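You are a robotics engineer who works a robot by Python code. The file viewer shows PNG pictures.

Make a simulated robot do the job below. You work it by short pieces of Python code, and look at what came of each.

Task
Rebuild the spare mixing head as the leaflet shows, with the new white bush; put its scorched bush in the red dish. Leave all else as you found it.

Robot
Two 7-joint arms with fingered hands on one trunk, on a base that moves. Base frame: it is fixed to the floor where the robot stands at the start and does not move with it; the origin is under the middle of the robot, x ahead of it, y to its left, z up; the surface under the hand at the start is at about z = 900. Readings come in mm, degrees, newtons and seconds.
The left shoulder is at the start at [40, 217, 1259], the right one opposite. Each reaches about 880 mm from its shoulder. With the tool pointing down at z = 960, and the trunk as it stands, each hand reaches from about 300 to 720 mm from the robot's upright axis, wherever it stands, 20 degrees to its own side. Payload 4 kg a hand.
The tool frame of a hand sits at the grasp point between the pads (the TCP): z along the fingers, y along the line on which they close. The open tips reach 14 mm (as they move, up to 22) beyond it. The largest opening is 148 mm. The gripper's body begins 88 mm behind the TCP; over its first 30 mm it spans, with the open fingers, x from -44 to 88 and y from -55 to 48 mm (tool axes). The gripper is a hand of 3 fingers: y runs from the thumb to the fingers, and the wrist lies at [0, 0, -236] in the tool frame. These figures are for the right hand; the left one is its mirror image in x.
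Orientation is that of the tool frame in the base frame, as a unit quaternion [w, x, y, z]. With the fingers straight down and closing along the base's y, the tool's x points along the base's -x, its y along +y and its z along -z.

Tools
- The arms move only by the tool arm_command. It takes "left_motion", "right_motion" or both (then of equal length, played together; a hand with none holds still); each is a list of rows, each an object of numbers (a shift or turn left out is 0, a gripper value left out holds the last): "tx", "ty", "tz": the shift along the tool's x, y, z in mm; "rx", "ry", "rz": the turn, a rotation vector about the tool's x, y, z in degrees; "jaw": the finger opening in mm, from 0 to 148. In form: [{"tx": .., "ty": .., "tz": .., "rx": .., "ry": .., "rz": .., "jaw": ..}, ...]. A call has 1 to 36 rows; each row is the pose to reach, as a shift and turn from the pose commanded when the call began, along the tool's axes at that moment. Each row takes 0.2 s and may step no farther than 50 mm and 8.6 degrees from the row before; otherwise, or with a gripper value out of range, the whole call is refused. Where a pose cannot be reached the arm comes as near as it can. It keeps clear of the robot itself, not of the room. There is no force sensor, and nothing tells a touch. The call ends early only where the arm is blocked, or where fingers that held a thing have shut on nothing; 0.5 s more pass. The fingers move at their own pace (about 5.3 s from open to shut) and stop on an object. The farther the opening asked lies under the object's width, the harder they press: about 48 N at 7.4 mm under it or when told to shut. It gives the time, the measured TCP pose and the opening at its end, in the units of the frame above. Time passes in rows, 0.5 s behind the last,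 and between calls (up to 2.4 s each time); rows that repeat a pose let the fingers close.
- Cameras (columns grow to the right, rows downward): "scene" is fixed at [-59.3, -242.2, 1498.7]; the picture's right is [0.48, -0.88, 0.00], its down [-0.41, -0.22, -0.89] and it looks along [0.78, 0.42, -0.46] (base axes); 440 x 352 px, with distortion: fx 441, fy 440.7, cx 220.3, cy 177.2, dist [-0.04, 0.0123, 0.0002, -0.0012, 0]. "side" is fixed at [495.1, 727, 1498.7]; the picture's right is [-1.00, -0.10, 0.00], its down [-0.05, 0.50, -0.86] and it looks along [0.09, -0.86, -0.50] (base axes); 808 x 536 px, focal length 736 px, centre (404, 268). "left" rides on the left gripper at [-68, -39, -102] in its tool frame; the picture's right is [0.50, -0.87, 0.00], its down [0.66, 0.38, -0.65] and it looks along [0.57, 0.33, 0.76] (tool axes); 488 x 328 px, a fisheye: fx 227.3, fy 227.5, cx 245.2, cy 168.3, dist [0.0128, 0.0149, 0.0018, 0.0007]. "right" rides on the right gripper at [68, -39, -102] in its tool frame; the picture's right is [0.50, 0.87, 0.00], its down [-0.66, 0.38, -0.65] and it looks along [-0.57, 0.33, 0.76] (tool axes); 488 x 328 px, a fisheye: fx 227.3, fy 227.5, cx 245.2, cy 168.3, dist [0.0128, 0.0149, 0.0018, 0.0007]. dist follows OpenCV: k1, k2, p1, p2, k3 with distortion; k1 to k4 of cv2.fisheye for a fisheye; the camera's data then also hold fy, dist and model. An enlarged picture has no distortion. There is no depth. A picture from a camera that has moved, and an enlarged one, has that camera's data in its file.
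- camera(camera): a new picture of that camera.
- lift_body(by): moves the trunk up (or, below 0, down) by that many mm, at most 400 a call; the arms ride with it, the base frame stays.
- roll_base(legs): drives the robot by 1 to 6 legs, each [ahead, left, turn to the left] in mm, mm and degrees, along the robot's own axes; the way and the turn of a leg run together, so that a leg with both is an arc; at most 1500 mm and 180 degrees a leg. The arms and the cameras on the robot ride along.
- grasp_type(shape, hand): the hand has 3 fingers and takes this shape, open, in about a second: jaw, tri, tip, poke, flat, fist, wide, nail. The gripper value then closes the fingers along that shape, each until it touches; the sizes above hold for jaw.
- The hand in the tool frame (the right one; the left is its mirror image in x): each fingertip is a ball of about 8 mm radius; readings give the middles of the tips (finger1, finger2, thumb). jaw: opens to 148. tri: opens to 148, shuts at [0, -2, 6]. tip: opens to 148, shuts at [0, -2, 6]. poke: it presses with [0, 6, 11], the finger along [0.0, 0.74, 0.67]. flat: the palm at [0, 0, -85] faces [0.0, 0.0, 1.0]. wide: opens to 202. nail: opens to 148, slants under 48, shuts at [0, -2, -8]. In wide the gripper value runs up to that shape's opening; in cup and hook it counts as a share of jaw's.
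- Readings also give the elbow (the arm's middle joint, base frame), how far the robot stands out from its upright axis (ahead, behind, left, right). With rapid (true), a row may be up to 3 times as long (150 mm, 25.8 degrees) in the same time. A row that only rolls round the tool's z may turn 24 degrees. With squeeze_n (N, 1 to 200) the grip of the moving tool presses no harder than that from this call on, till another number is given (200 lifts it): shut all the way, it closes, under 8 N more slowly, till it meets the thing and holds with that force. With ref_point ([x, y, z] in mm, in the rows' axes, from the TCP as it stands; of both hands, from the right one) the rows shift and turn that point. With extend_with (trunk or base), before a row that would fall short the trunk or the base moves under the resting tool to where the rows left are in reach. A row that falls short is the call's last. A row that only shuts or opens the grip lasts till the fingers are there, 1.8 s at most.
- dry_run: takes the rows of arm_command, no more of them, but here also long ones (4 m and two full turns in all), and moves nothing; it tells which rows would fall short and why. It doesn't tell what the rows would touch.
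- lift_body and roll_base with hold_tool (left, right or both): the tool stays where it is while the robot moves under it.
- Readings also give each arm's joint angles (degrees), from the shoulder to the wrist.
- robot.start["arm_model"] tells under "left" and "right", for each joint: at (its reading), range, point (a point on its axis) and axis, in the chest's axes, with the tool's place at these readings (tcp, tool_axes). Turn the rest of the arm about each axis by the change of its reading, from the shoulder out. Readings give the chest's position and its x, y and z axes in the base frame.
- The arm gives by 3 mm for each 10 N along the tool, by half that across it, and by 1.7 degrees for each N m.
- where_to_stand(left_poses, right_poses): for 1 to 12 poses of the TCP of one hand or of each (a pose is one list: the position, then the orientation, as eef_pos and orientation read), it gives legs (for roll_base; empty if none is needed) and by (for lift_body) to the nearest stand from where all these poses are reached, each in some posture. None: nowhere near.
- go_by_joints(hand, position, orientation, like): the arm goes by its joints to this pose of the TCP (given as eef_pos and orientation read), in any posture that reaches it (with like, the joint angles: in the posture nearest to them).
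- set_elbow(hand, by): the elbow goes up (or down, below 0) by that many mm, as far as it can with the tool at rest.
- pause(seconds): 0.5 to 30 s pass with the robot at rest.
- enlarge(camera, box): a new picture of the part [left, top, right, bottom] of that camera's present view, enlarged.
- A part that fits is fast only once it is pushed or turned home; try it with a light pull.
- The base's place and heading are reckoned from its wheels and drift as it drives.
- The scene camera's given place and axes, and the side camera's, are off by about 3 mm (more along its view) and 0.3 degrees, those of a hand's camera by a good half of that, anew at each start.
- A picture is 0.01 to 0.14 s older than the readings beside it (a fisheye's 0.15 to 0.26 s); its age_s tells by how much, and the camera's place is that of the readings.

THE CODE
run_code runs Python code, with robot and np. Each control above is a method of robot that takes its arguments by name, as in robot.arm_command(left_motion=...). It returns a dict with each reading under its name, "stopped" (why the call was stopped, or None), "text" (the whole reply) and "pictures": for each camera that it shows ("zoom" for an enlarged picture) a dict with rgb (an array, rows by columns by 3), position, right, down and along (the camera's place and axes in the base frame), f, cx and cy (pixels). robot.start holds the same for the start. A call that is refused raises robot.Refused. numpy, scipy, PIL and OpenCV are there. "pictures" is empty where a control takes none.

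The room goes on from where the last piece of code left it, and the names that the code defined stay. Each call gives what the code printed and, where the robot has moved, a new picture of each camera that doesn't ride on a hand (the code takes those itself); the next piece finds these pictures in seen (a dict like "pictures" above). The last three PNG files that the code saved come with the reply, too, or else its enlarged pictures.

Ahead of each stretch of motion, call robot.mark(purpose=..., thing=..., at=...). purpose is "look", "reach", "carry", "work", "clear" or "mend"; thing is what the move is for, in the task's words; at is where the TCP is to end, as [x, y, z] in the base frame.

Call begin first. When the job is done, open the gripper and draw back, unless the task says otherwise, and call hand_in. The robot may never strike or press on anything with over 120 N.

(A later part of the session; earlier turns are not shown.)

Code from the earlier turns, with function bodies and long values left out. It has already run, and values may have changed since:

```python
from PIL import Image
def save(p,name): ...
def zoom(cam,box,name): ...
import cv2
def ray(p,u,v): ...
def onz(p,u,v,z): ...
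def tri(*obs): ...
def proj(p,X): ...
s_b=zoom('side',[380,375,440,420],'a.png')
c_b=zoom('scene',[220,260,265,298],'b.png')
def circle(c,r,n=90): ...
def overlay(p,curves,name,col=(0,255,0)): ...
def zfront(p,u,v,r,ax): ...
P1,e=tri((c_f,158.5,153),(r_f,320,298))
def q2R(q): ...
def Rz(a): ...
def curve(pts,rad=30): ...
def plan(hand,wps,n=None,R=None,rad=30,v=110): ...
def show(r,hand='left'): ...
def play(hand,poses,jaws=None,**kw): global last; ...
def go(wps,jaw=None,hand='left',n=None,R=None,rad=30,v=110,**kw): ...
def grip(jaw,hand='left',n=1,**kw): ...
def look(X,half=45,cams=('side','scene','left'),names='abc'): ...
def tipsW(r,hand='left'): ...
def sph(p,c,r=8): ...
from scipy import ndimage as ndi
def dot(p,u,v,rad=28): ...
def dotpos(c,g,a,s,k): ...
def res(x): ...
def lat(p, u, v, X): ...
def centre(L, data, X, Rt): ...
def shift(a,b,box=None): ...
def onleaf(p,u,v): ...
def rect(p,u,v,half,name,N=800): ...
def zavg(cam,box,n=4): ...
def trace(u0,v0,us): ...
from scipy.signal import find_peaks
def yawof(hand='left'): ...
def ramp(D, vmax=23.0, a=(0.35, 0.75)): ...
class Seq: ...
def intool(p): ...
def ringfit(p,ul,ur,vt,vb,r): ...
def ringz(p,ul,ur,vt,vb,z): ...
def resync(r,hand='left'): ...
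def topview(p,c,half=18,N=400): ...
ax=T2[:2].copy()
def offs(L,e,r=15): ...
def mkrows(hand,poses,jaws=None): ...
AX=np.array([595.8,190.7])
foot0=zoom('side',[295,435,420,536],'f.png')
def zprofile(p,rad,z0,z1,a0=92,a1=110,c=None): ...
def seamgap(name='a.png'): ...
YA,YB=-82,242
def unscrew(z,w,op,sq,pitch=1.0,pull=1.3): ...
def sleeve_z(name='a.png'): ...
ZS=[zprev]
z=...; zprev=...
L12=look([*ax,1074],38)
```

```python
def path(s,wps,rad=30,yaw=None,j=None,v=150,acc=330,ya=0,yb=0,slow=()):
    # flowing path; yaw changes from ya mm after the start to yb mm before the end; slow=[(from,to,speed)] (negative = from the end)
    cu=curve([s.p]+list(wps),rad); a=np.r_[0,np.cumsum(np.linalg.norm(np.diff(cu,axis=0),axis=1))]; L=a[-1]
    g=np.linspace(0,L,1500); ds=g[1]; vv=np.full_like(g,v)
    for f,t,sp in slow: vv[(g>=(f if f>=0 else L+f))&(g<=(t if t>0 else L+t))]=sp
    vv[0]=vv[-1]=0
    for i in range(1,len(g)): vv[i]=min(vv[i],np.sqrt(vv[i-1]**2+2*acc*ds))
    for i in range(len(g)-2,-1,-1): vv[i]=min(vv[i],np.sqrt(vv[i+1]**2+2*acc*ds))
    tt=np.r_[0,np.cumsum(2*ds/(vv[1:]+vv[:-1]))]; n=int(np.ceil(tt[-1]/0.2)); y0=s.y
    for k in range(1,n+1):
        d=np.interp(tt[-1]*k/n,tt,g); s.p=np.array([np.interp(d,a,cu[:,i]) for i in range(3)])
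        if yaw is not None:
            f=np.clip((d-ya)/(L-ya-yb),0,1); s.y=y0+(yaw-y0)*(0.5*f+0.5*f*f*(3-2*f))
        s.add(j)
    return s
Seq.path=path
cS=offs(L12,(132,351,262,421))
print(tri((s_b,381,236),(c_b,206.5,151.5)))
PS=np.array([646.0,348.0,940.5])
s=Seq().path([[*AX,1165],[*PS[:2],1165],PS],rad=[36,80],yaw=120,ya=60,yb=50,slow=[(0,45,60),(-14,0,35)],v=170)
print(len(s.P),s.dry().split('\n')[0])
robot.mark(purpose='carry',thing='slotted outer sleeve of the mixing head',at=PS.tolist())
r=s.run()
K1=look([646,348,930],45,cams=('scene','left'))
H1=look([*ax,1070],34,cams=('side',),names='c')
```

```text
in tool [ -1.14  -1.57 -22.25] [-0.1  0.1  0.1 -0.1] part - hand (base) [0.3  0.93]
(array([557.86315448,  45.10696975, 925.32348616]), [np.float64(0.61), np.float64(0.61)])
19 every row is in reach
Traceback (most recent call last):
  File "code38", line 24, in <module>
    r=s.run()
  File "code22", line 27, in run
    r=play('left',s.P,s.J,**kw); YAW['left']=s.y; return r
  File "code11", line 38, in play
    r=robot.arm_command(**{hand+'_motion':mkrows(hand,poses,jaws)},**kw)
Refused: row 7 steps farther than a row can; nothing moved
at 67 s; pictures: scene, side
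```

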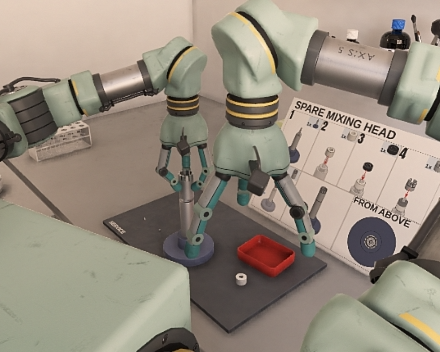

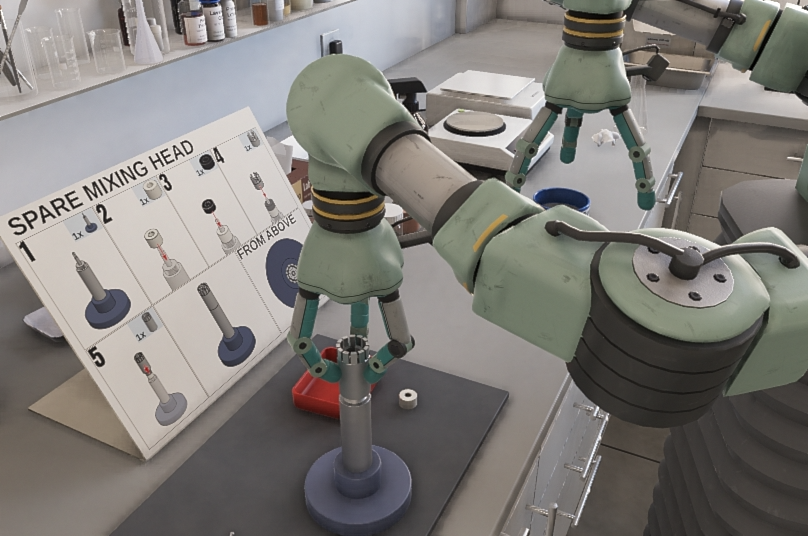

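```python
def path(s,wps,rad=30,yaw=None,j=None,v=170,acc=330,ya=0,yb=0,slow=()):
    cu=curve([s.p]+list(wps),rad); a=np.r_[0,np.cumsum(np.linalg.norm(np.diff(cu,axis=0),axis=1))]; L=a[-1]
    g=np.linspace(0,L,1500); ds=g[1]; vv=np.full_like(g,v)
    for f,t,sp in slow: vv[(g>=(f if f>=0 else L+f))&(g<=(t if t>0 else L+t))]=sp
    vv[0]=vv[-1]=0
    for i in range(1,len(g)): vv[i]=min(vv[i],np.sqrt(vv[i-1]**2+2*acc*ds))
    for i in range(len(g)-2,-1,-1): vv[i]=min(vv[i],np.sqrt(vv[i+1]**2+2*acc*ds))
    tt=np.r_[0,np.cumsum(2*ds/(vv[1:]+vv[:-1]))]; n=int(np.ceil(tt[-1]/0.2)); y0=s.y; D=0 if yaw is None else yaw-y0
    if D: n=max(n,int(np.ceil(abs(D)/8.5))+1+ya+yb)
    w=np.zeros(n); w[ya:n-yb]=1; w[ya]=w[n-yb-1]=0.5; fy=np.cumsum(w)/w.sum()
    for k in range(1,n+1):
        d=np.interp(tt[-1]*k/n,tt,g); s.p=np.array([np.interp(d,a,cu[:,i]) for i in range(3)]); s.y=y0+D*fy[k-1]; s.add(j)
    return s
Seq.path=path
s=Seq().path([[*AX,1165],[*PS[:2],1165],PS],rad=[36,80],yaw=120,ya=1,yb=2,slow=[(0,45,60),(-14,0,35)])
print(len(s.P))
r=s.run()
K1=look([646,348,930],45,cams=('scene','left'))
H1=look([*ax,1070],34,cams=('side',),names='c')
```

```text
19
t 70.9 stopped None | cmd [646.  348.  940.5] meas [645.3 346.2 943.5] d [-0.7 -1.8  3. ] rot err [-0.11 -0.2  -0.26] w 28.7
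   tips [[-17.0, 9.1, 4.6], [18.0, 9.7, 5.4], [-0.8, -18.8, 5.5]] q [83.7, 31.4, -93.4, 44.9, -118.7, 97.3, 13.7] elbow [365.2, 379.7, 1224.7] chest [5.5, 0.7, 1260.4]
at 71 s; pictures: scene, side, a.png, b.png, c.png
```

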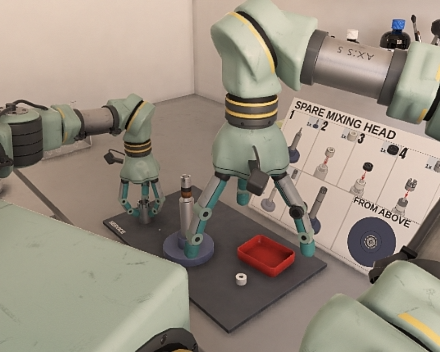

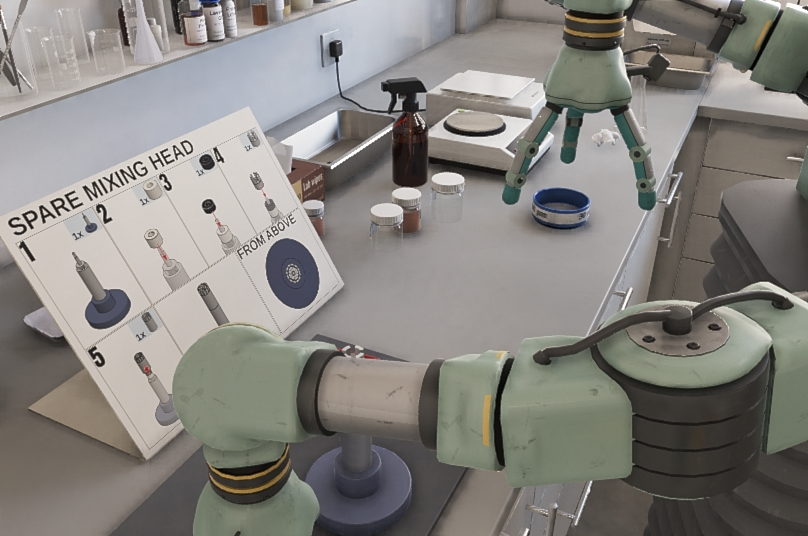

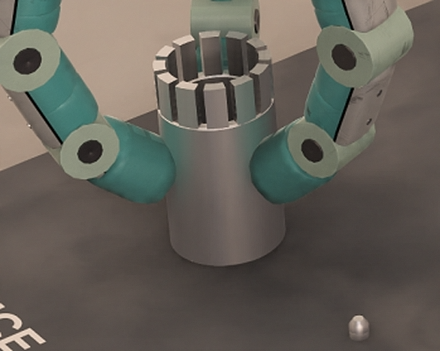

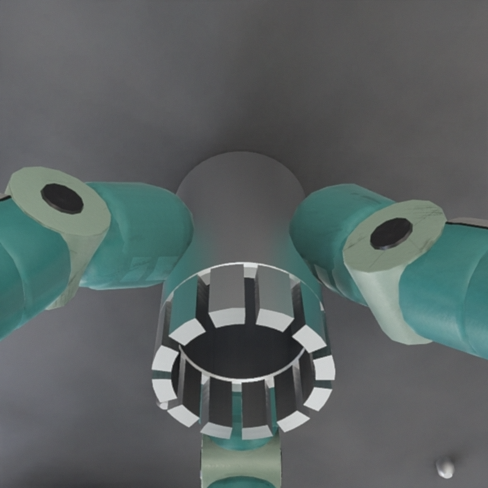

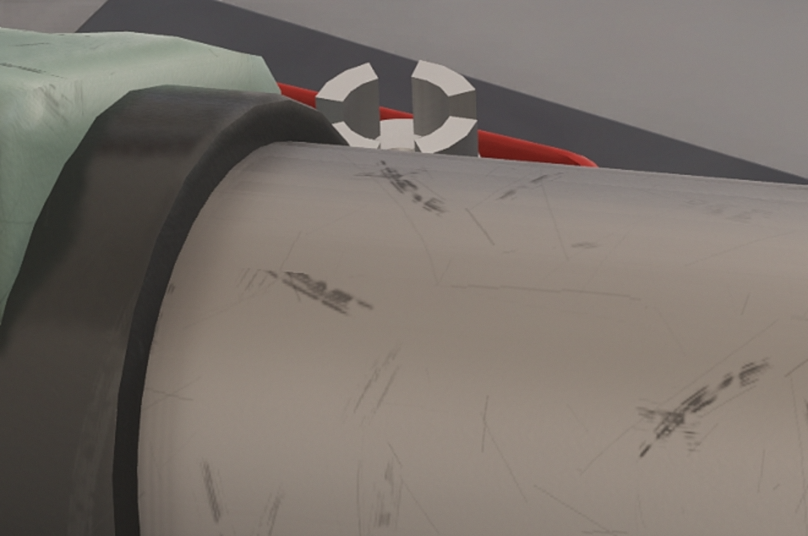

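```python
print('top',tri((K1['scene'],212.5,60),(K1['left'],243,374)), ringfit(K1['left'],151,336,308,440,15), ringfit(K1['scene'],153,272,29,91,15))
print('bottom',zfront(K1['scene'],226,265.5,15,np.array([646.3,348.3])),'peg base',zfront(K1['scene'],359,341,2.5,P1[:2]),'peg top',zfront(K1['scene'],359,318,2.5,P1[:2]))
H1=look([*ax,1070],34,cams=('scene','right'))
```

```text
top (array([646.14244393, 347.54491761, 964.69901183]), [np.float64(0.59), np.float64(0.59)]) (array([645.76, 348.36, 966.4 ]), array([ 0.3, -0.3, -0.4,  0.5])) (array([635.21, 337.71, 973.64]), array([-0.4,  0.4,  0.8, -0.8]))
bottom [634.49893829 339.04068348 911.47271002] peg base [621.17031123 287.25300519 912.8457645 ] peg top [621.38397539 286.86550475 919.81552344]
at 71 s; pictures: a.png, b.png
```

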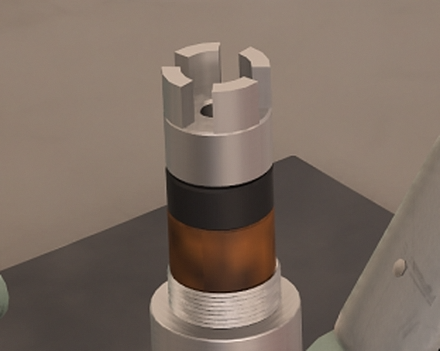

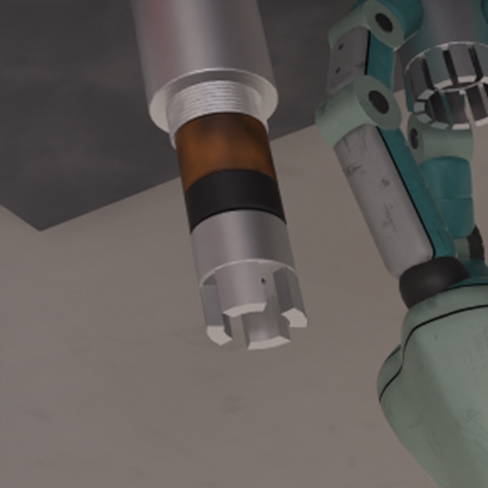

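```python
p=H1['scene']
for nm,u,v,rr in (('spigot base',226,330,11),('bush bottom',224,292,10.5),('bush top',221,231,10.5),('ring top',220,187,10.5),('rotor body top',218,134,10.5),('teeth top',216,90,10.5)):
    print(nm,zfront(p,u,v,rr,ax).round(2))
for v,ul,ur in ((150,165,272.5),(200,166.5,274),(250,168.5,276),(290,167.5,281.5)):
    a1,_=lat(p,ul,v,ax); a2,_=lat(p,ur,v,ax); print(v,'dia',round(abs(a1-a2),2),'lat',round((a1+a2)/2,2))
```

```text
spigot base [ 586.07  185.42 1041.09]
bush bottom [ 586.44  185.77 1049.46]
bush top [ 586.39  185.85 1063.21]
ring top [ 586.47  185.72 1073.  ]
rotor body top [ 586.49  185.69 1084.67]
teeth top [ 586.47  185.73 1094.25]
150 dia 20.96 lat -0.26
200 dia 21.08 lat -0.37
250 dia 21.2 lat -0.38
290 dia 22.59 lat -0.26
at 71 s; pictures: none, as the robot has not moved
```

```python
robot.mark(purpose='clear',thing='slotted outer sleeve of the mixing head',at=PS.tolist())
r=Seq().hold(39).run()
K2=look([646,348,930],45,cams=('scene','left'),names='de')
robot.mark(purpose='reach',thing='rotor of the mixing head',at=[*AX,1086])
s=Seq().path([[*PS[:2],1140],[*AX,1140],[*AX,1086]],rad=[110,32],yaw=0,slow=[(-20,0,60)])
s.J=[39 if p[2]<1010 else 28 for p,_ in s.P]; r=s.run()
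L13=look([*ax,1080],30)
```

```text
t 72.2 stopped None | cmd [646.  348.  940.5] meas [645.3 345.8 940. ] d [-0.7 -2.2 -0.5] rot err [-0.16 -0.04 -0.26] w 38.8
   tips [[-22.5, 12.7, 4.4], [23.7, 14.1, 6.3], [0.4, -26.7, 6.0]] q [83.6, 31.5, -93.3, 45.2, -118.8, 97.2, 14.0] elbow [366.5, 380.6, 1222.3] chest [6.4, 0.9, 1260.0]
t 76.0 stopped None | cmd [ 595.8  190.7 1086. ] meas [ 594.1  188.8 1087.8] d [-1.7 -1.9  1.8] rot err [-0.23  0.   -0.11] w 28.7
   tips [[-19.2, 11.5, 5.6], [19.4, 10.8, 5.8], [0.1, -21.5, 5.3]] q [103.1, 28.2, -101.4, 73.9, -111.5, 106.8, -79.7] elbow [368.0, 363.4, 1326.8] chest [6.3, 1.1, 1257.3]
at 76 s; pictures: scene, side, a.png, b.png, c.png
```

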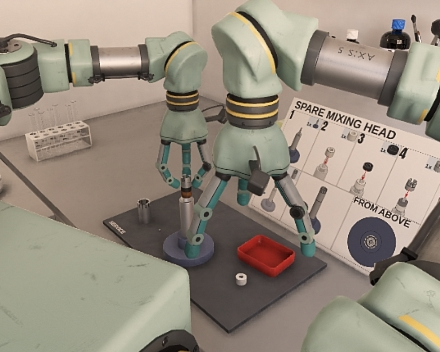

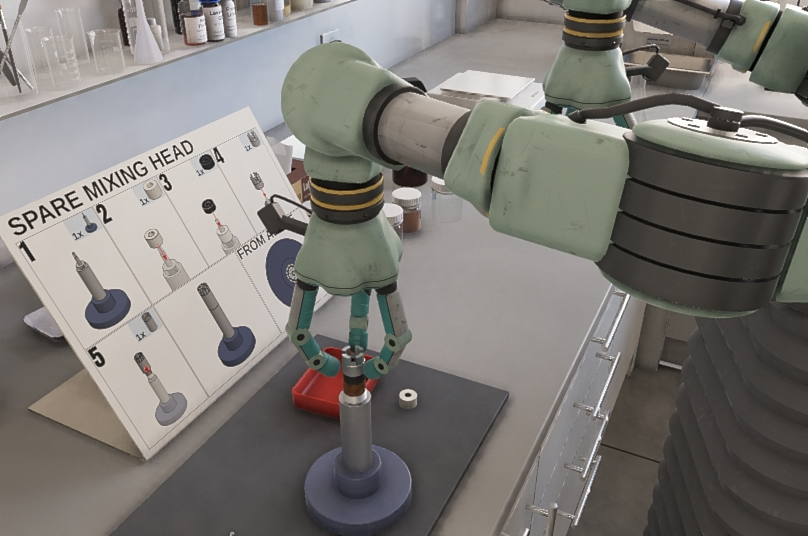

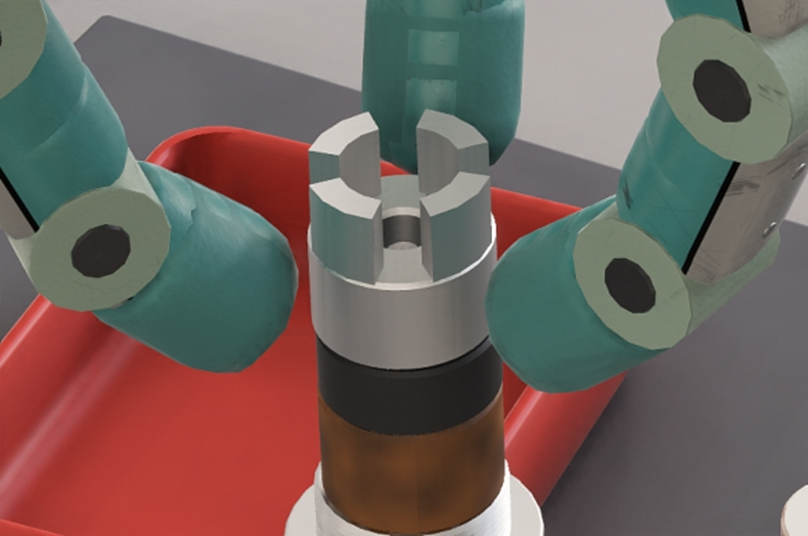

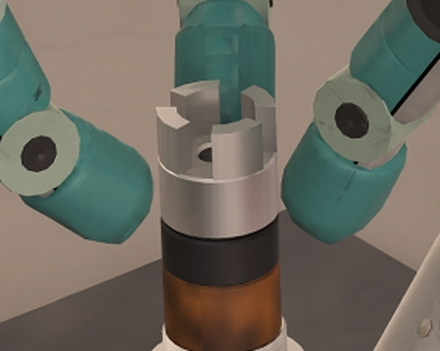

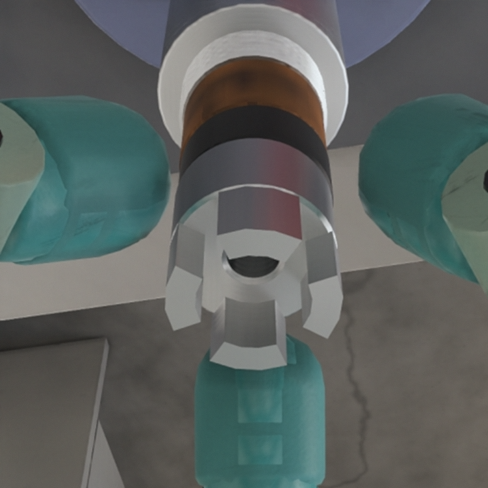

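```python
centre(L13,[('side',(30,(298,280),(311,280)),(150,(486,305),(497,235))),('scene',(150,(153.5,187),(159.5,187)),(270,(281,190),(277.5,190))),('left',(30,(169,180),(178,180)),(270,(359,175),(331,178)))],ax,22.1)
cR=offs(L13,(165,343,229,369),10.5)
def zat(p,u,v,xy):
    o,d=ray(p,u,v); t=(np.array(xy)-o[:2])@d[:2]/(d[:2]@d[:2]); return (o+t*d)[2]
def pol(a,r): return ax+r*np.array([np.cos(np.radians(a)),np.sin(np.radians(a))])
print(zat(L13['side'],298,280,pol(32,15)),zat(L13['scene'],153.5,187,pol(162,16)),zat(L13['scene'],281,190,pol(257,16)))
print('rotor top',tri((L13['side'],399.5,165),(L13['scene'],216,103)))
p=L13['side']
for nm,u,v,rr in (('bush top',415,435,10.5),('ring top',410,370,10.5),('rotor body top',405,288,10.5)): print(nm,zfront(p,u,v,rr,ax).round(2))
```

```text
side axis lat 0.01 dia 20.94
scene axis lat -0.2 dia 20.91
left axis lat -1.11 dia 21.73
hand - part [-0.42 -1.05  7.95] res [-0.51  0.68  0.18  0.22 -0.47  0.75]
in tool [-3.02 -0.8  -5.33] [ 0.2 -0.2 -0.2  0.3] part - hand (base) [0.92 0.6 ]
1083.6487549558537 1083.6399705411293 1082.8747574188178
rotor top (array([ 595.40603368,  191.26630706, 1094.62494527]), [np.float64(0.04), np.float64(0.04)])
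bush top [ 593.08  201.49 1065.05]
ring top [ 593.32  201.54 1074.26]
rotor body top [ 593.48  201.57 1085.68]
at 76 s; pictures: none, as the robot has not moved
```

```python
AX=np.array([596.2,191.3])
robot.mark(purpose='work',thing='rotor of the mixing head (unscrew)',at=[*AX,1084.7])
r=Seq().move([*AX,1084.7],1).hold(14).turn(25,vmax=10).run(squeeze_n=32)
L14=look([*ax,1080],30)
```

```text
t 78.0 stopped None | cmd [ 596.2  191.3 1084.7] meas [ 593.4  189.4 1084.2] d [-2.8 -1.9 -0.5] rot err [-0.25  0.06 -0.29] w 19.5
   tips [[-14.6, 3.8, 4.2], [8.7, 11.6, 4.9], [-0.2, -13.6, 4.2]] q [101.8, 28.4, -99.5, 74.1, -113.5, 108.0, -55.1] elbow [369.7, 364.6, 1322.0] chest [6.2, 1.2, 1257.3]
at 78 s; pictures: scene, side, a.png, b.png, c.png
```

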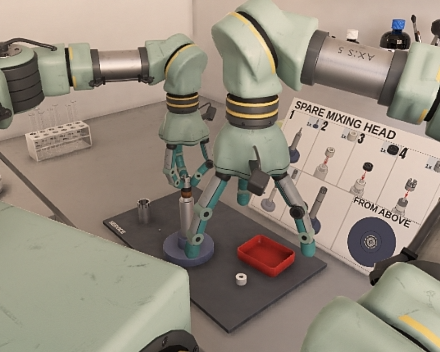

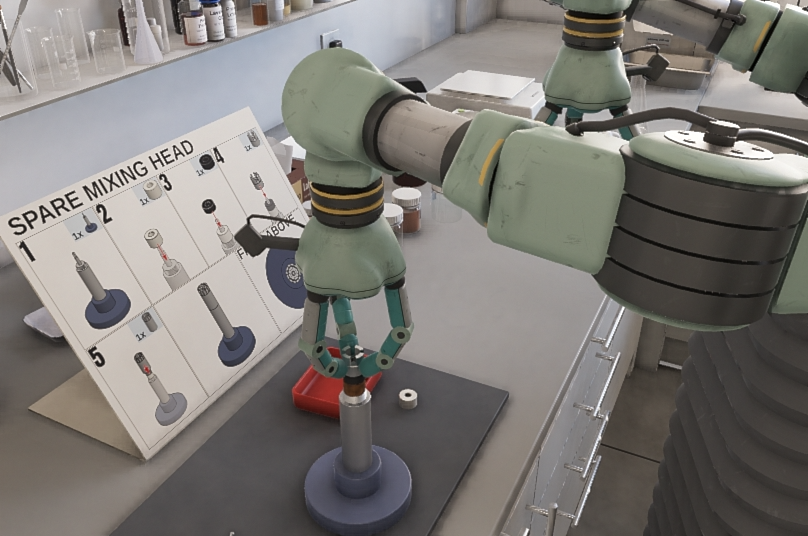

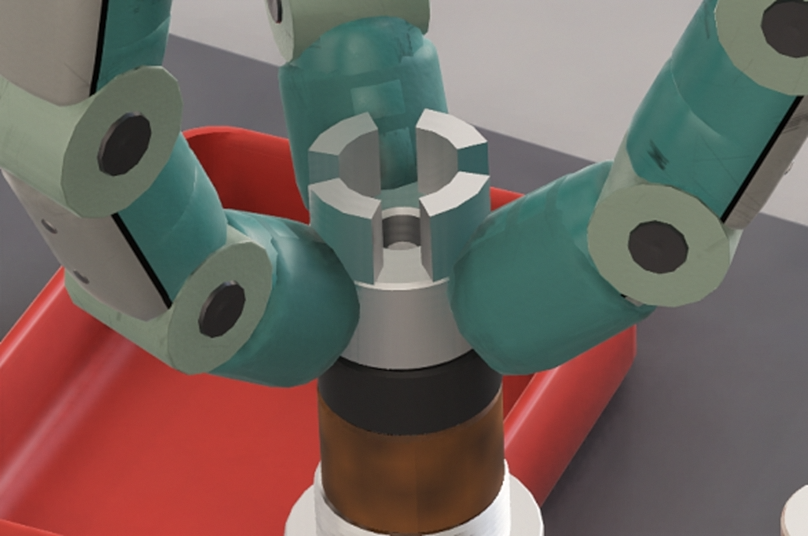

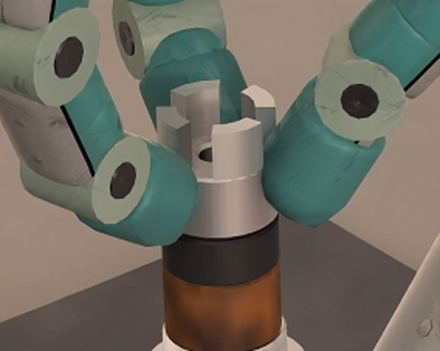

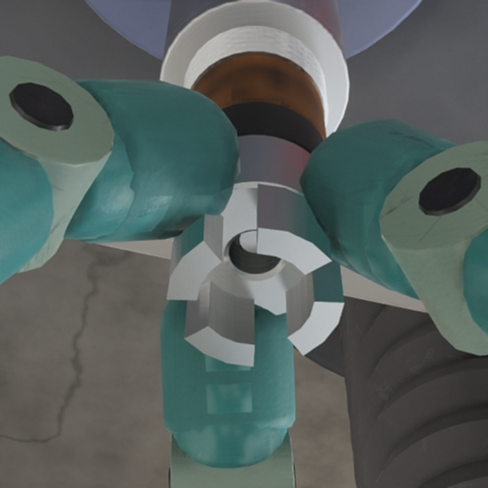

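```python
p=zavg('side',[145,238,180,268],8); rect(p,404,268,11,'a.png')
p=zavg('side',[60,245,95,272],8); rect(p,404,268,9,'b.png')
p=zavg('side',[250,185,285,215],8); rect(p,404,268,11,'c.png')
```

```text
at 78 s; pictures: a.png, b.png, c.png
```

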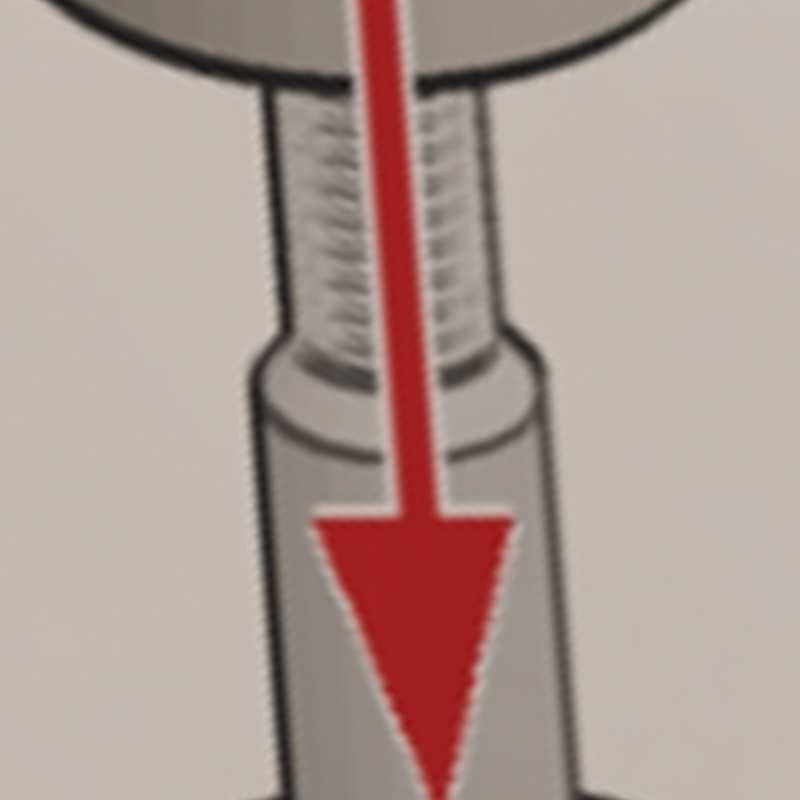

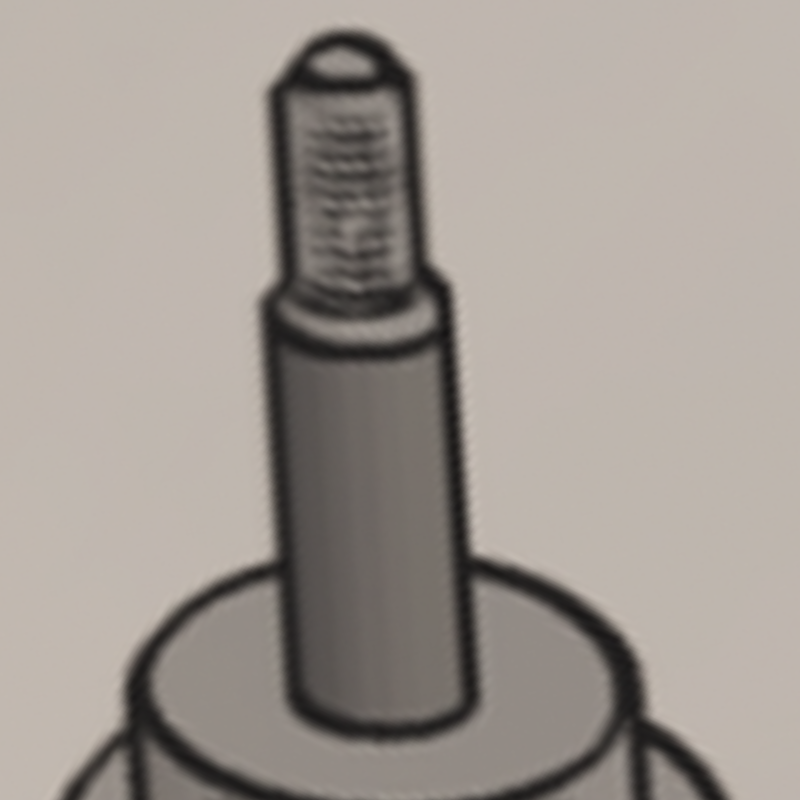

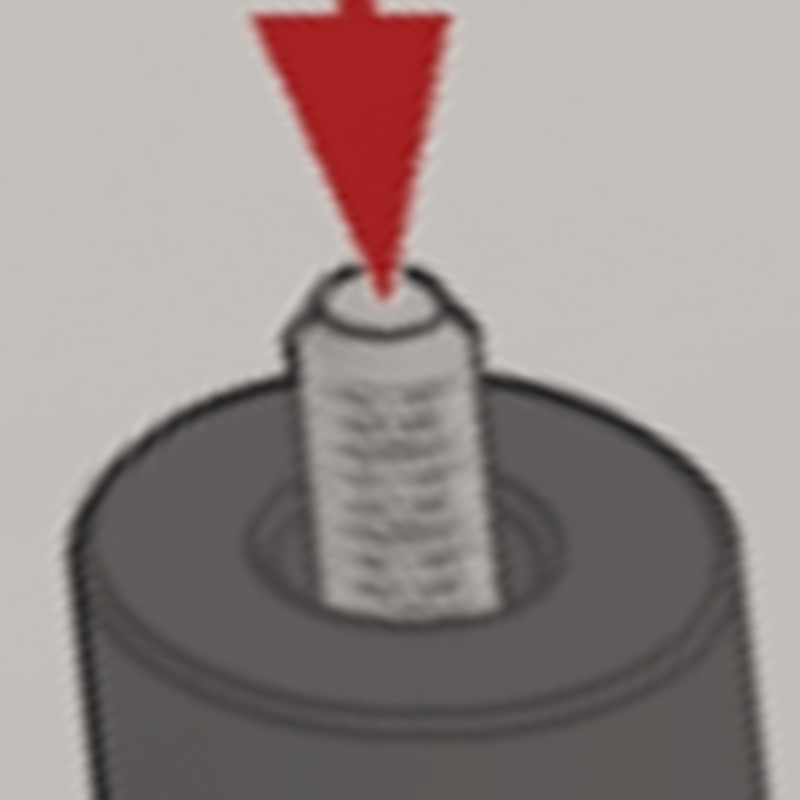

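```python
for nm,(uc0,v0),(uc1,v1),per,Rp,ds in (('a.png',(377,110),(392,325),31.3,106,(45,55,65)),('b.png',(345,115),(354,275),20.0,68,(18,25,32)),('c.png',(390,370),(405,590),27,91,(25,35,45,55))):
    im=np.array(Image.open(nm).convert('L')).astype(float); vs=np.arange(v0,v1); uc=np.interp(vs,[v0,v1],[uc0,uc1])
    for d in ds:
        ph=[]
        for sg in (-1,1):
            pr_=np.mean([ndi.map_coordinates(im,[vs,uc+sg*d+k],order=1) for k in range(-3,4)],0); pr_-=pr_.mean()
            ph.append((pr_*np.hanning(len(vs))*np.exp(2j*np.pi*vs/per)).sum())
        print(nm,d,'left lower by',round(np.angle(ph[0]/ph[1])/2/np.pi*per,1),'right-hand would be',round(per*2*np.arcsin(d/Rp)/2/np.pi,1),np.abs(ph).round())
```

```text
a.png 45 left lower by 3.4 right-hand would be 4.4 [854. 957.]
a.png 55 left lower by 5.2 right-hand would be 5.4 [799. 937.]
a.png 65 left lower by 7.0 right-hand would be 6.6 [468. 570.]
b.png 18 left lower by -0.1 right-hand would be 1.7 [617. 606.]
b.png 25 left lower by -0.9 right-hand would be 2.4 [563. 497.]
b.png 32 left lower by -1.3 right-hand would be 3.1 [385. 414.]
c.png 25 left lower by 3.5 right-hand would be 2.4 [548. 838.]
c.png 35 left lower by 4.3 right-hand would be 3.4 [619. 761.]
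c.png 45 left lower by 4.9 right-hand would be 4.4 [708. 537.]
c.png 55 left lower by 6.9 right-hand would be 5.6 [479. 286.]
at 78 s; pictures: none, as the robot has not moved
```

```python
r=Seq().hold(14,2).turn(35,vmax=5).run(squeeze_n=200)
L15=look([*ax,1080],30)
```

```text
t 79.3 stopped None | cmd [ 596.2  191.3 1084.7] meas [ 596.6  192.5 1089.1] d [0.4 1.2 4.4] rot err [-0.62  0.05  0.28] w 12.5
   tips [[18.4, 8.5, -12.9], [-0.3, -16.3, -10.0], [-0.4, 8.7, -10.9]] q [101.8, 28.5, -98.6, 73.5, -114.2, 109.0, -45.6] elbow [371.5, 365.1, 1324.7] chest [7.7, 1.2, 1258.1]
at 80 s; pictures: scene, side, a.png, b.png, c.png
```

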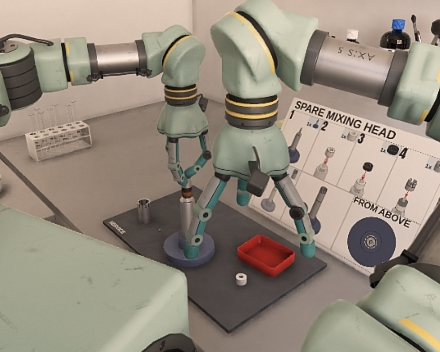

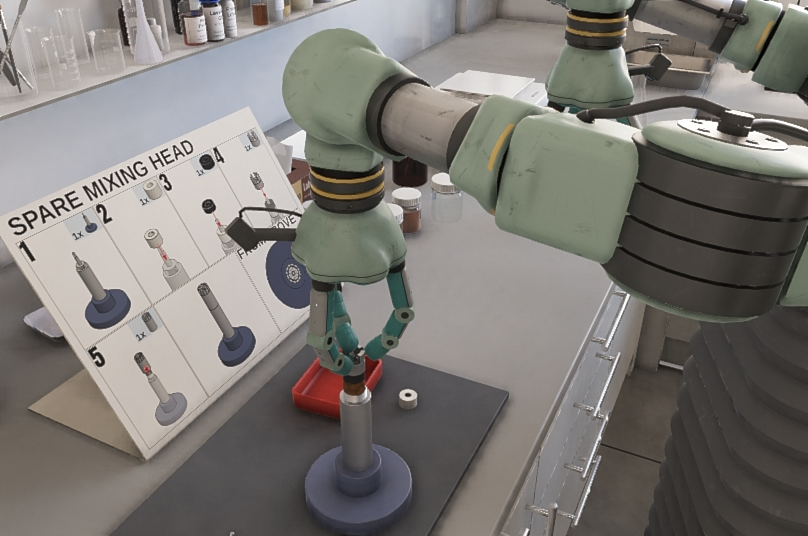

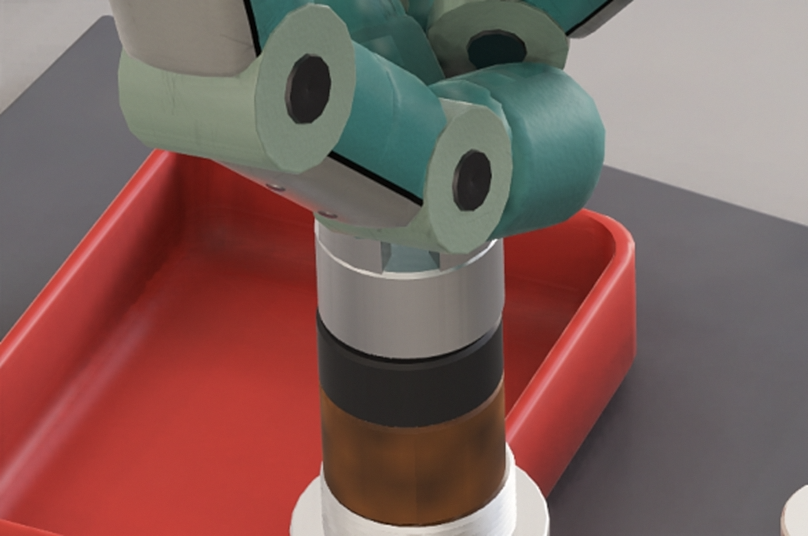

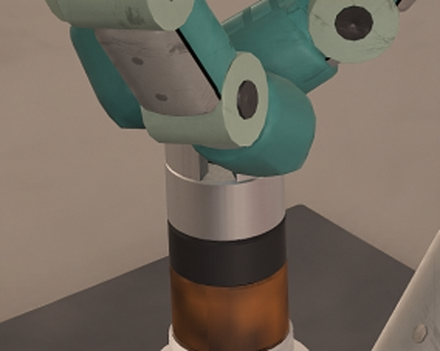

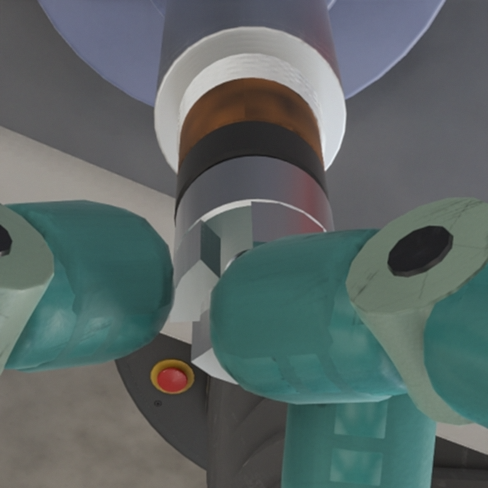

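```python
robot.mark(purpose='mend',thing='rotor of the mixing head (fingers slid off)',at=[*AX,1116])
r=Seq().move([*AX,1116],4).hold(None).hold(30).run()
L16=look([*ax,1090],34)
```

```text
t 82.3 stopped None | cmd [ 596.2  191.3 1116. ] meas [ 593.9  189.7 1118.3] d [-2.3 -1.6  2.3] rot err [-0.33 -0.1  -0.2 ] w 29.3
   tips [[-19.8, 10.5, 5.2], [20.4, 11.3, 6.3], [-0.5, -22.6, 6.1]] q [104.9, 28.0, -99.2, 72.6, -113.2, 111.6, -47.7] elbow [366.1, 361.2, 1339.6] chest [5.6, 1.2, 1258.3]
at 82 s; pictures: scene, side, a.png, b.png, c.png
```

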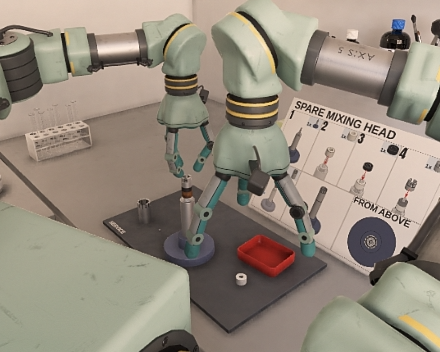

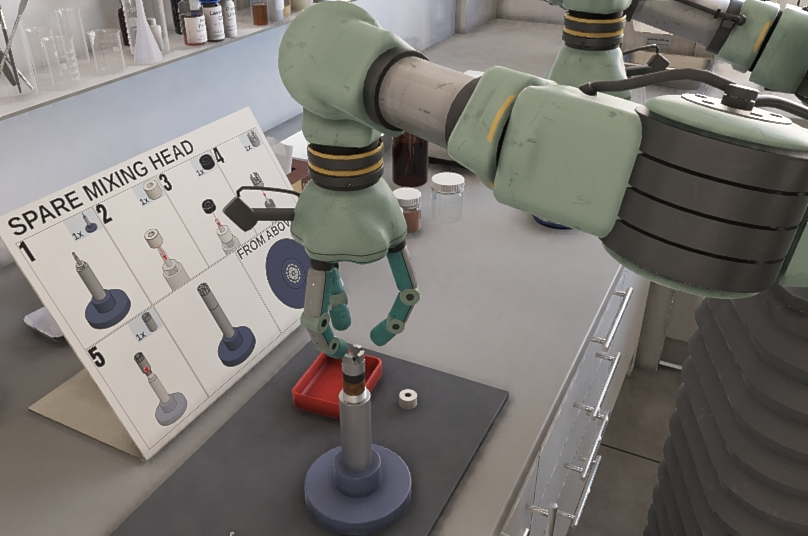

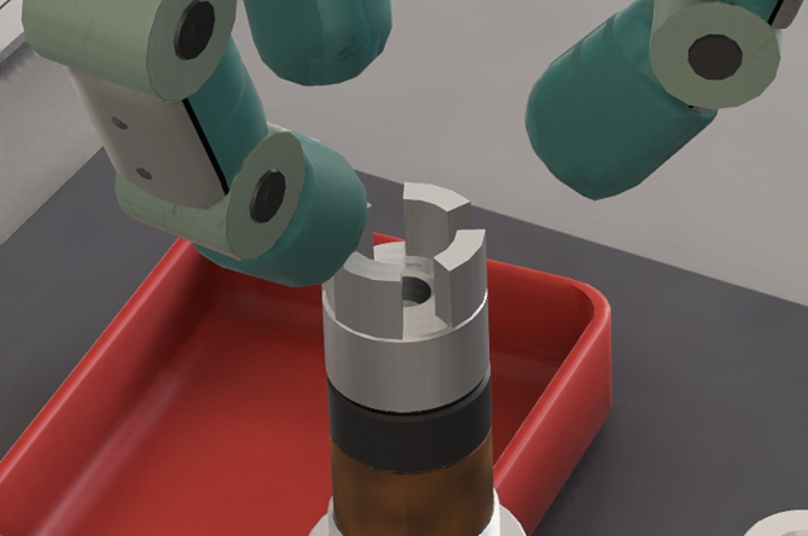

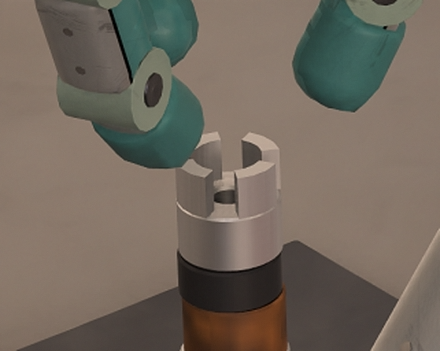

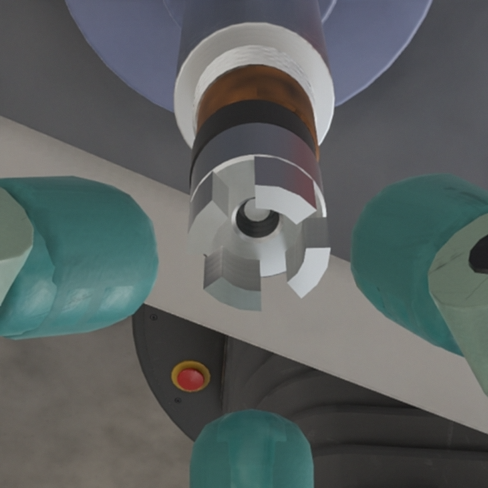

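```python
def axis2(ps,es,pc,ec):
    rows=[];rhs=[]
    for p,(v,ul,ur) in ((ps,es),(pc,ec)):
        a1,n1=lat(p,ul,v,ax); a2,n2=lat(p,ur,v,ax); rows.append((n1+n2)/2); rhs.append((a1+a2)/2)
    return ax+np.linalg.solve(rows,rhs)
def edges(p,z,rad,c=None,dz=1.0,win=2.0):
    # lateral place of both outlines of an upright cylinder at height z, against the vertical through c
    c=ax if c is None else np.array(c); d=c-p['position'][:2]; d/=np.linalg.norm(d); n=np.array([d[1],-d[0]]); out=[]
    for sg in (-1,1):
        ls=sg*rad+np.arange(-win,win,0.02); Z,Lq=np.meshgrid(np.linspace(z-dz,z+dz,15),ls,indexing='ij')
        uv=proj(p,np.stack([c[0]+n[0]*Lq.ravel(),c[1]+n[1]*Lq.ravel(),Z.ravel()],1))
        v=np.stack([ndi.map_coordinates(p['rgb'][...,k].astype(float),[uv[:,1],uv[:,0]],order=1).reshape(Z.shape).mean(0) for k in range(3)])
        g=np.linalg.norm(ndi.gaussian_filter1d(v,6,axis=1,order=1),axis=0); out.append(ls[g.argmax()])
    return n,out
def axis_at(L,z,rad,c=None,dz=1.0,win=2.0,pr=True):
    c=ax if c is None else np.array(c); n1,e1=edges(L['side'],z,rad,c,dz,win); n2,e2=edges(L['scene'],z,rad,c,dz,win)
    X=c+np.linalg.solve([n1,n2],[np.mean(e1),np.mean(e2)])
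    if pr: print('z',z,'axis',X.round(2),'dia',round(e1[1]-e1[0],2),round(e2[1]-e2[0],2))
    return X
axis_at(L13,1058,10.5); axis_at(L16,1060,10.5,win=3); axis_at(L16,1069,10.5,win=3); axis_at(L16,1080,10.5,win=3)
print(axis2(L16['side'],(340,325.5,489.5),L16['scene'],(225,177.5,282.5)))
foot1=zoom('side',[295,435,420,536],'c.png'); print('foot shift px',shift(foot0,foot1,[150,100,650,515]))
def unwrap(p,c,rad,z0,z1,a0,a1):
    Z,A=np.meshgrid(np.arange(z1,z0,-0.1),np.radians(np.arange(a0,a1,0.4)),indexing='ij')
    uv=proj(p,np.stack([c[0]+rad*np.cos(A).ravel(),c[1]+rad*np.sin(A).ravel(),Z.ravel()],1)).astype(np.float32).reshape(*Z.shape,2)
    return cv2.remap(p['rgb'],uv[...,0],uv[...,1],cv2.INTER_CUBIC)
L16b=look([*ax,1065],34,cams=('side','scene'),names='de')
axn=axis_at(L16b,1080,10.5,win=3); axis_at(L16b,1038,15,win=3)
save(np.hstack([unwrap(L13['side'],ax,10.5,1048,1097,30,170),unwrap(L16b['side'],axn,10.5,1048,1097,30,170)]),'a.png')
```

```text
z 1058 axis [595.31 191.68] dia 20.98 21.06
z 1060 axis [595.88 190.16] dia 20.9 20.98
z 1069 axis [595.65 190.75] dia 20.92 20.82
z 1080 axis [595.61 191.67] dia 20.98 18.68
[595.69234124 190.14765284]
foot shift px (-0.17, -5.45, 0.994)
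z 1080 axis [595.64 191.5 ] dia 20.98 18.84
z 1038 axis [595.99 189.99] dia 29.86 29.42
at 82 s; pictures: d.png, e.png, a.png
```

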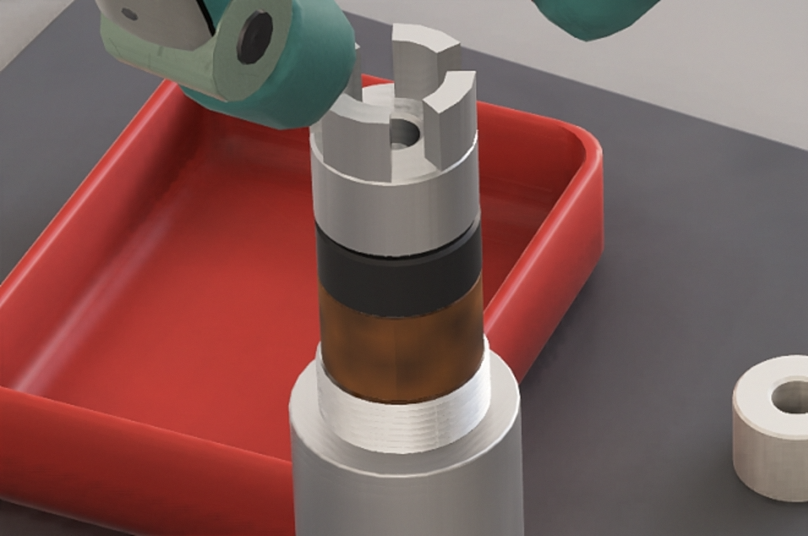

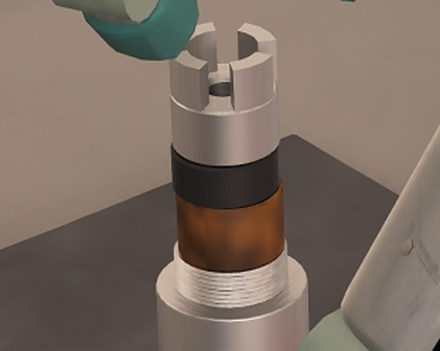

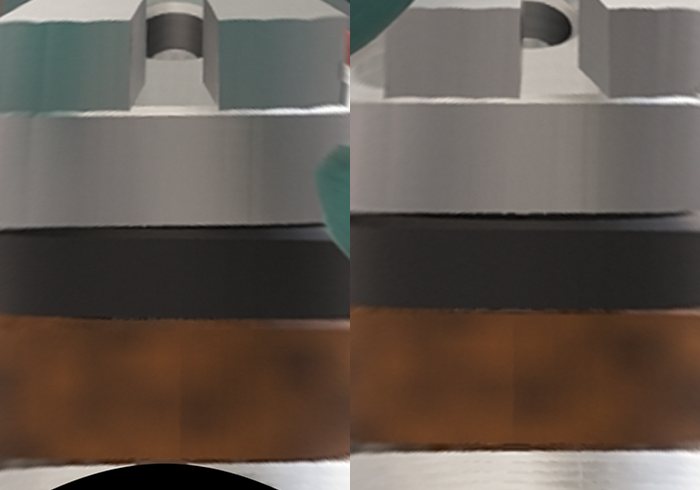

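```python
ax=np.array([595.8,190.0]); AX=np.array([596.5,189.9]); foot0=foot1
def lag(r):
    t=np.array(r['left_fingertips']); return round(float(np.degrees(np.arctan2(t[1,1]-t[0,1],t[1,0]-t[0,0]))),1)
robot.mark(purpose='reach',thing='rotor of the mixing head',at=[*AX,1084.5])
r=Seq().path([[*AX,1084.5]],yaw=10,j=29).turn(YA).run()
robot.mark(purpose='work',thing='rotor of the mixing head (unscrew)',at=[*AX,1090])
r=Seq().hold(14).turn(YA+22,vmax=11).run(squeeze_n=12); print('lag',lag(r))
if abs(lag(r))<8:
    r=Seq().turn(YB,p=[*AX,1085.4],vmax=23.5).run(); print('lag',lag(r))
L17=look([*ax,1080],30)
```

```text
t 84.8 stopped None | cmd [ 596.5  189.9 1084.5] meas [ 594.9  188.9 1085.4] d [-1.6 -1.   0.9] rot err [-0.25  0.06  0.11] w 28.9
   tips [[-19.8, 10.5, 5.2], [19.6, 11.8, 5.8], [-0.5, -22.6, 6.1]] q [105.7, 27.4, -107.1, 73.7, -105.6, 101.9, -160.1] elbow [365.7, 361.2, 1344.2] chest [6.1, 1.6, 1258.5]
t 86.9 stopped None | cmd [ 596.5  189.9 1084.5] meas [ 594.7  188.1 1085.2] d [-1.8 -1.8  0.7] rot err [-0.06 -0.1  -0.36] w 18.7
   tips [[-14.2, 7.4, 5.7], [12.7, 9.4, 4.9], [-0.6, -14.9, 4.4]] q [105.0, 27.6, -105.9, 74.1, -107.1, 102.6, -138.2] elbow [368.6, 360.0, 1339.1] chest [6.3, 1.8, 1258.5]
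lag 4.3
t 90.2 stopped None | cmd [ 596.5  189.9 1085.4] meas [ 594.7  187.3 1086.7] d [-1.8 -2.6  1.3] rot err [-0.22  0.14  0.01] w 18.5
   tips [[-13.3, 6.5, 5.2], [12.6, 7.4, 4.9], [0.2, -16.6, 5.7]] q [88.2, 27.3, -72.9, 73.8, -144.9, 132.4, 148.8] elbow [376.3, 359.2, 1257.6] chest [7.5, 0.5, 1258.1]
lag 2.0
at 90 s; pictures: scene, side, a.png, b.png, c.png
```

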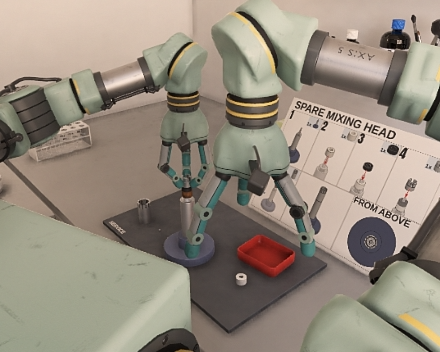

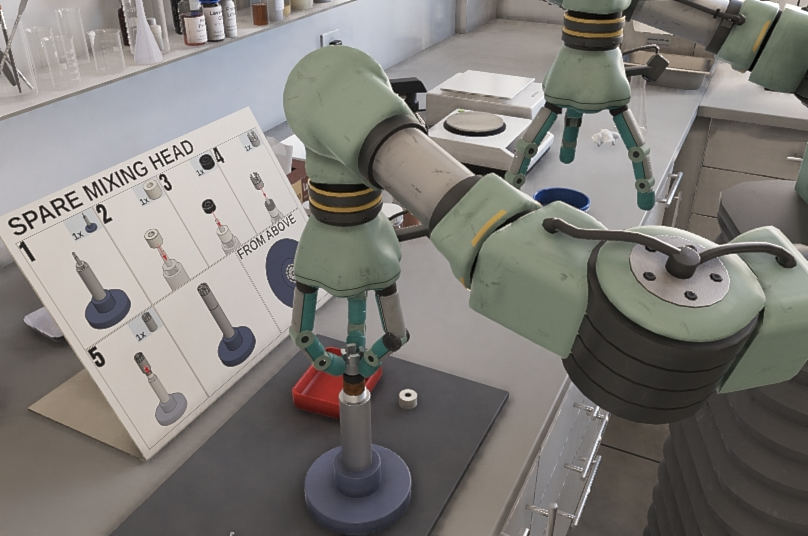

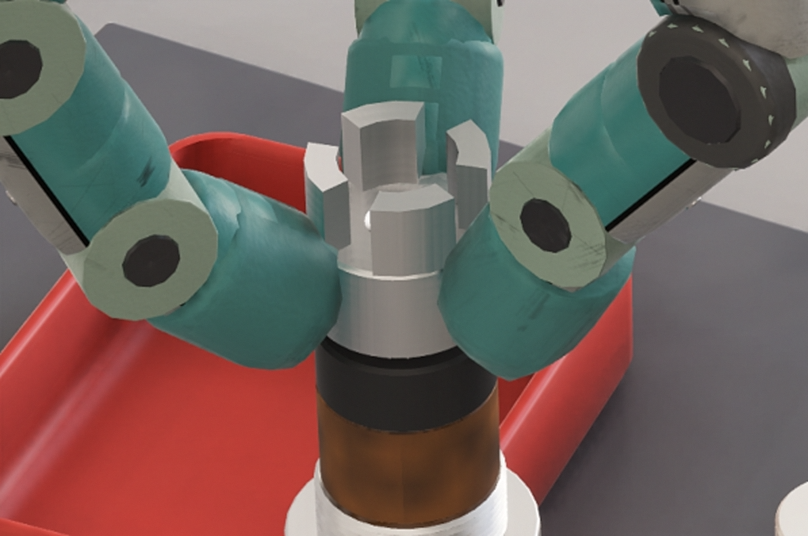

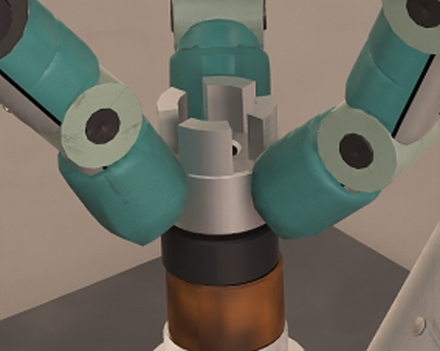

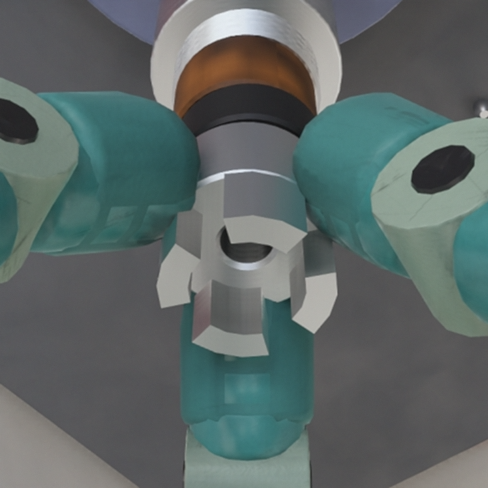

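```python
def rotor_z(name='a.png'):
    p=zoom('side',[318,328,392,402],name); zs,v=zprofile(p,10.5,1072,1086,90,112); g=ndi.gaussian_filter1d(v,2,order=1); return round(float(zs[g.argmax()]),2)
zprev=rotor_z(); print(zprev); z=1085.4
for k in range(7):
    r=unscrew(z,14,27,12,pull=1.0); zz=rotor_z('abc'[k%3]+'.png'); print('rotor bottom',zz,'lag',lag(r)); z+=0.9
    if r['stopped'] or abs(zz-zprev-0.9)>0.35 or abs(lag(r))>10: break
    zprev=zz
L18=look([*ax,1082],30)
```

```text
1075.45
t 99.0 stopped None | cmd [ 596.5  189.9 1087.3] meas [ 594.8  187.7 1087.5] d [-1.7 -2.2  0.2] rot err [-0.04 -0.16  0.1 ] w 18.0
   tips [[-13.3, 6.5, 5.2], [13.5, 8.0, 5.5], [0.2, -16.6, 5.7]] q [90.0, 27.7, -76.1, 73.9, -140.8, 129.3, 151.2] elbow [376.9, 360.4, 1267.0] chest [7.3, 0.6, 1257.9]
rotor bottom 1076.35 lag 3.2
t 107.7 stopped None | cmd [ 596.5  189.9 1088.2] meas [ 594.2  187.1 1089.3] d [-2.3 -2.8  1.1] rot err [-0.26 -0.02  0.01] w 19.2
   tips [[-13.8, 8.0, 4.6], [13.3, 7.3, 5.0], [0.2, -16.6, 5.7]] q [89.7, 27.6, -75.6, 73.7, -141.4, 129.9, 150.5] elbow [378.0, 361.7, 1265.9] chest [7.0, 2.0, 1258.2]
rotor bottom 1077.3 lag -1.5
t 116.7 stopped None | cmd [ 596.5  189.9 1089.1] meas [ 594.9  188.  1090.8] d [-1.6 -1.9  1.7] rot err [-0.41  0.02  0.1 ] w 18.9
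   tips [[-12.5, 6.6, 4.6], [13.5, 7.8, 5.0], [0.2, -16.6, 5.7]] q [89.9, 27.7, -75.9, 73.5, -140.6, 129.2, 150.9] elbow [377.4, 361.4, 1270.0] chest [6.5, 0.8, 1260.0]
rotor bottom 1078.15 lag 2.6
t 125.7 stopped None | cmd [ 596.5  189.9 1090. ] meas [ 595.7  188.6 1091.5] d [-0.8 -1.3  1.5] rot err [-0.04 -0.16  0.1 ] w 21.0
   tips [[-14.2, 6.3, 4.8], [14.8, 7.9, 3.3], [0.2, -16.6, 5.7]] q [91.5, 27.9, -78.5, 73.6, -137.7, 127.3, 152.4] elbow [375.1, 362.4, 1272.6] chest [4.9, 0.5, 1258.7]
rotor bottom 1078.1 lag 3.2
at 126 s; pictures: scene, side, a.png, b.png, c.png
```

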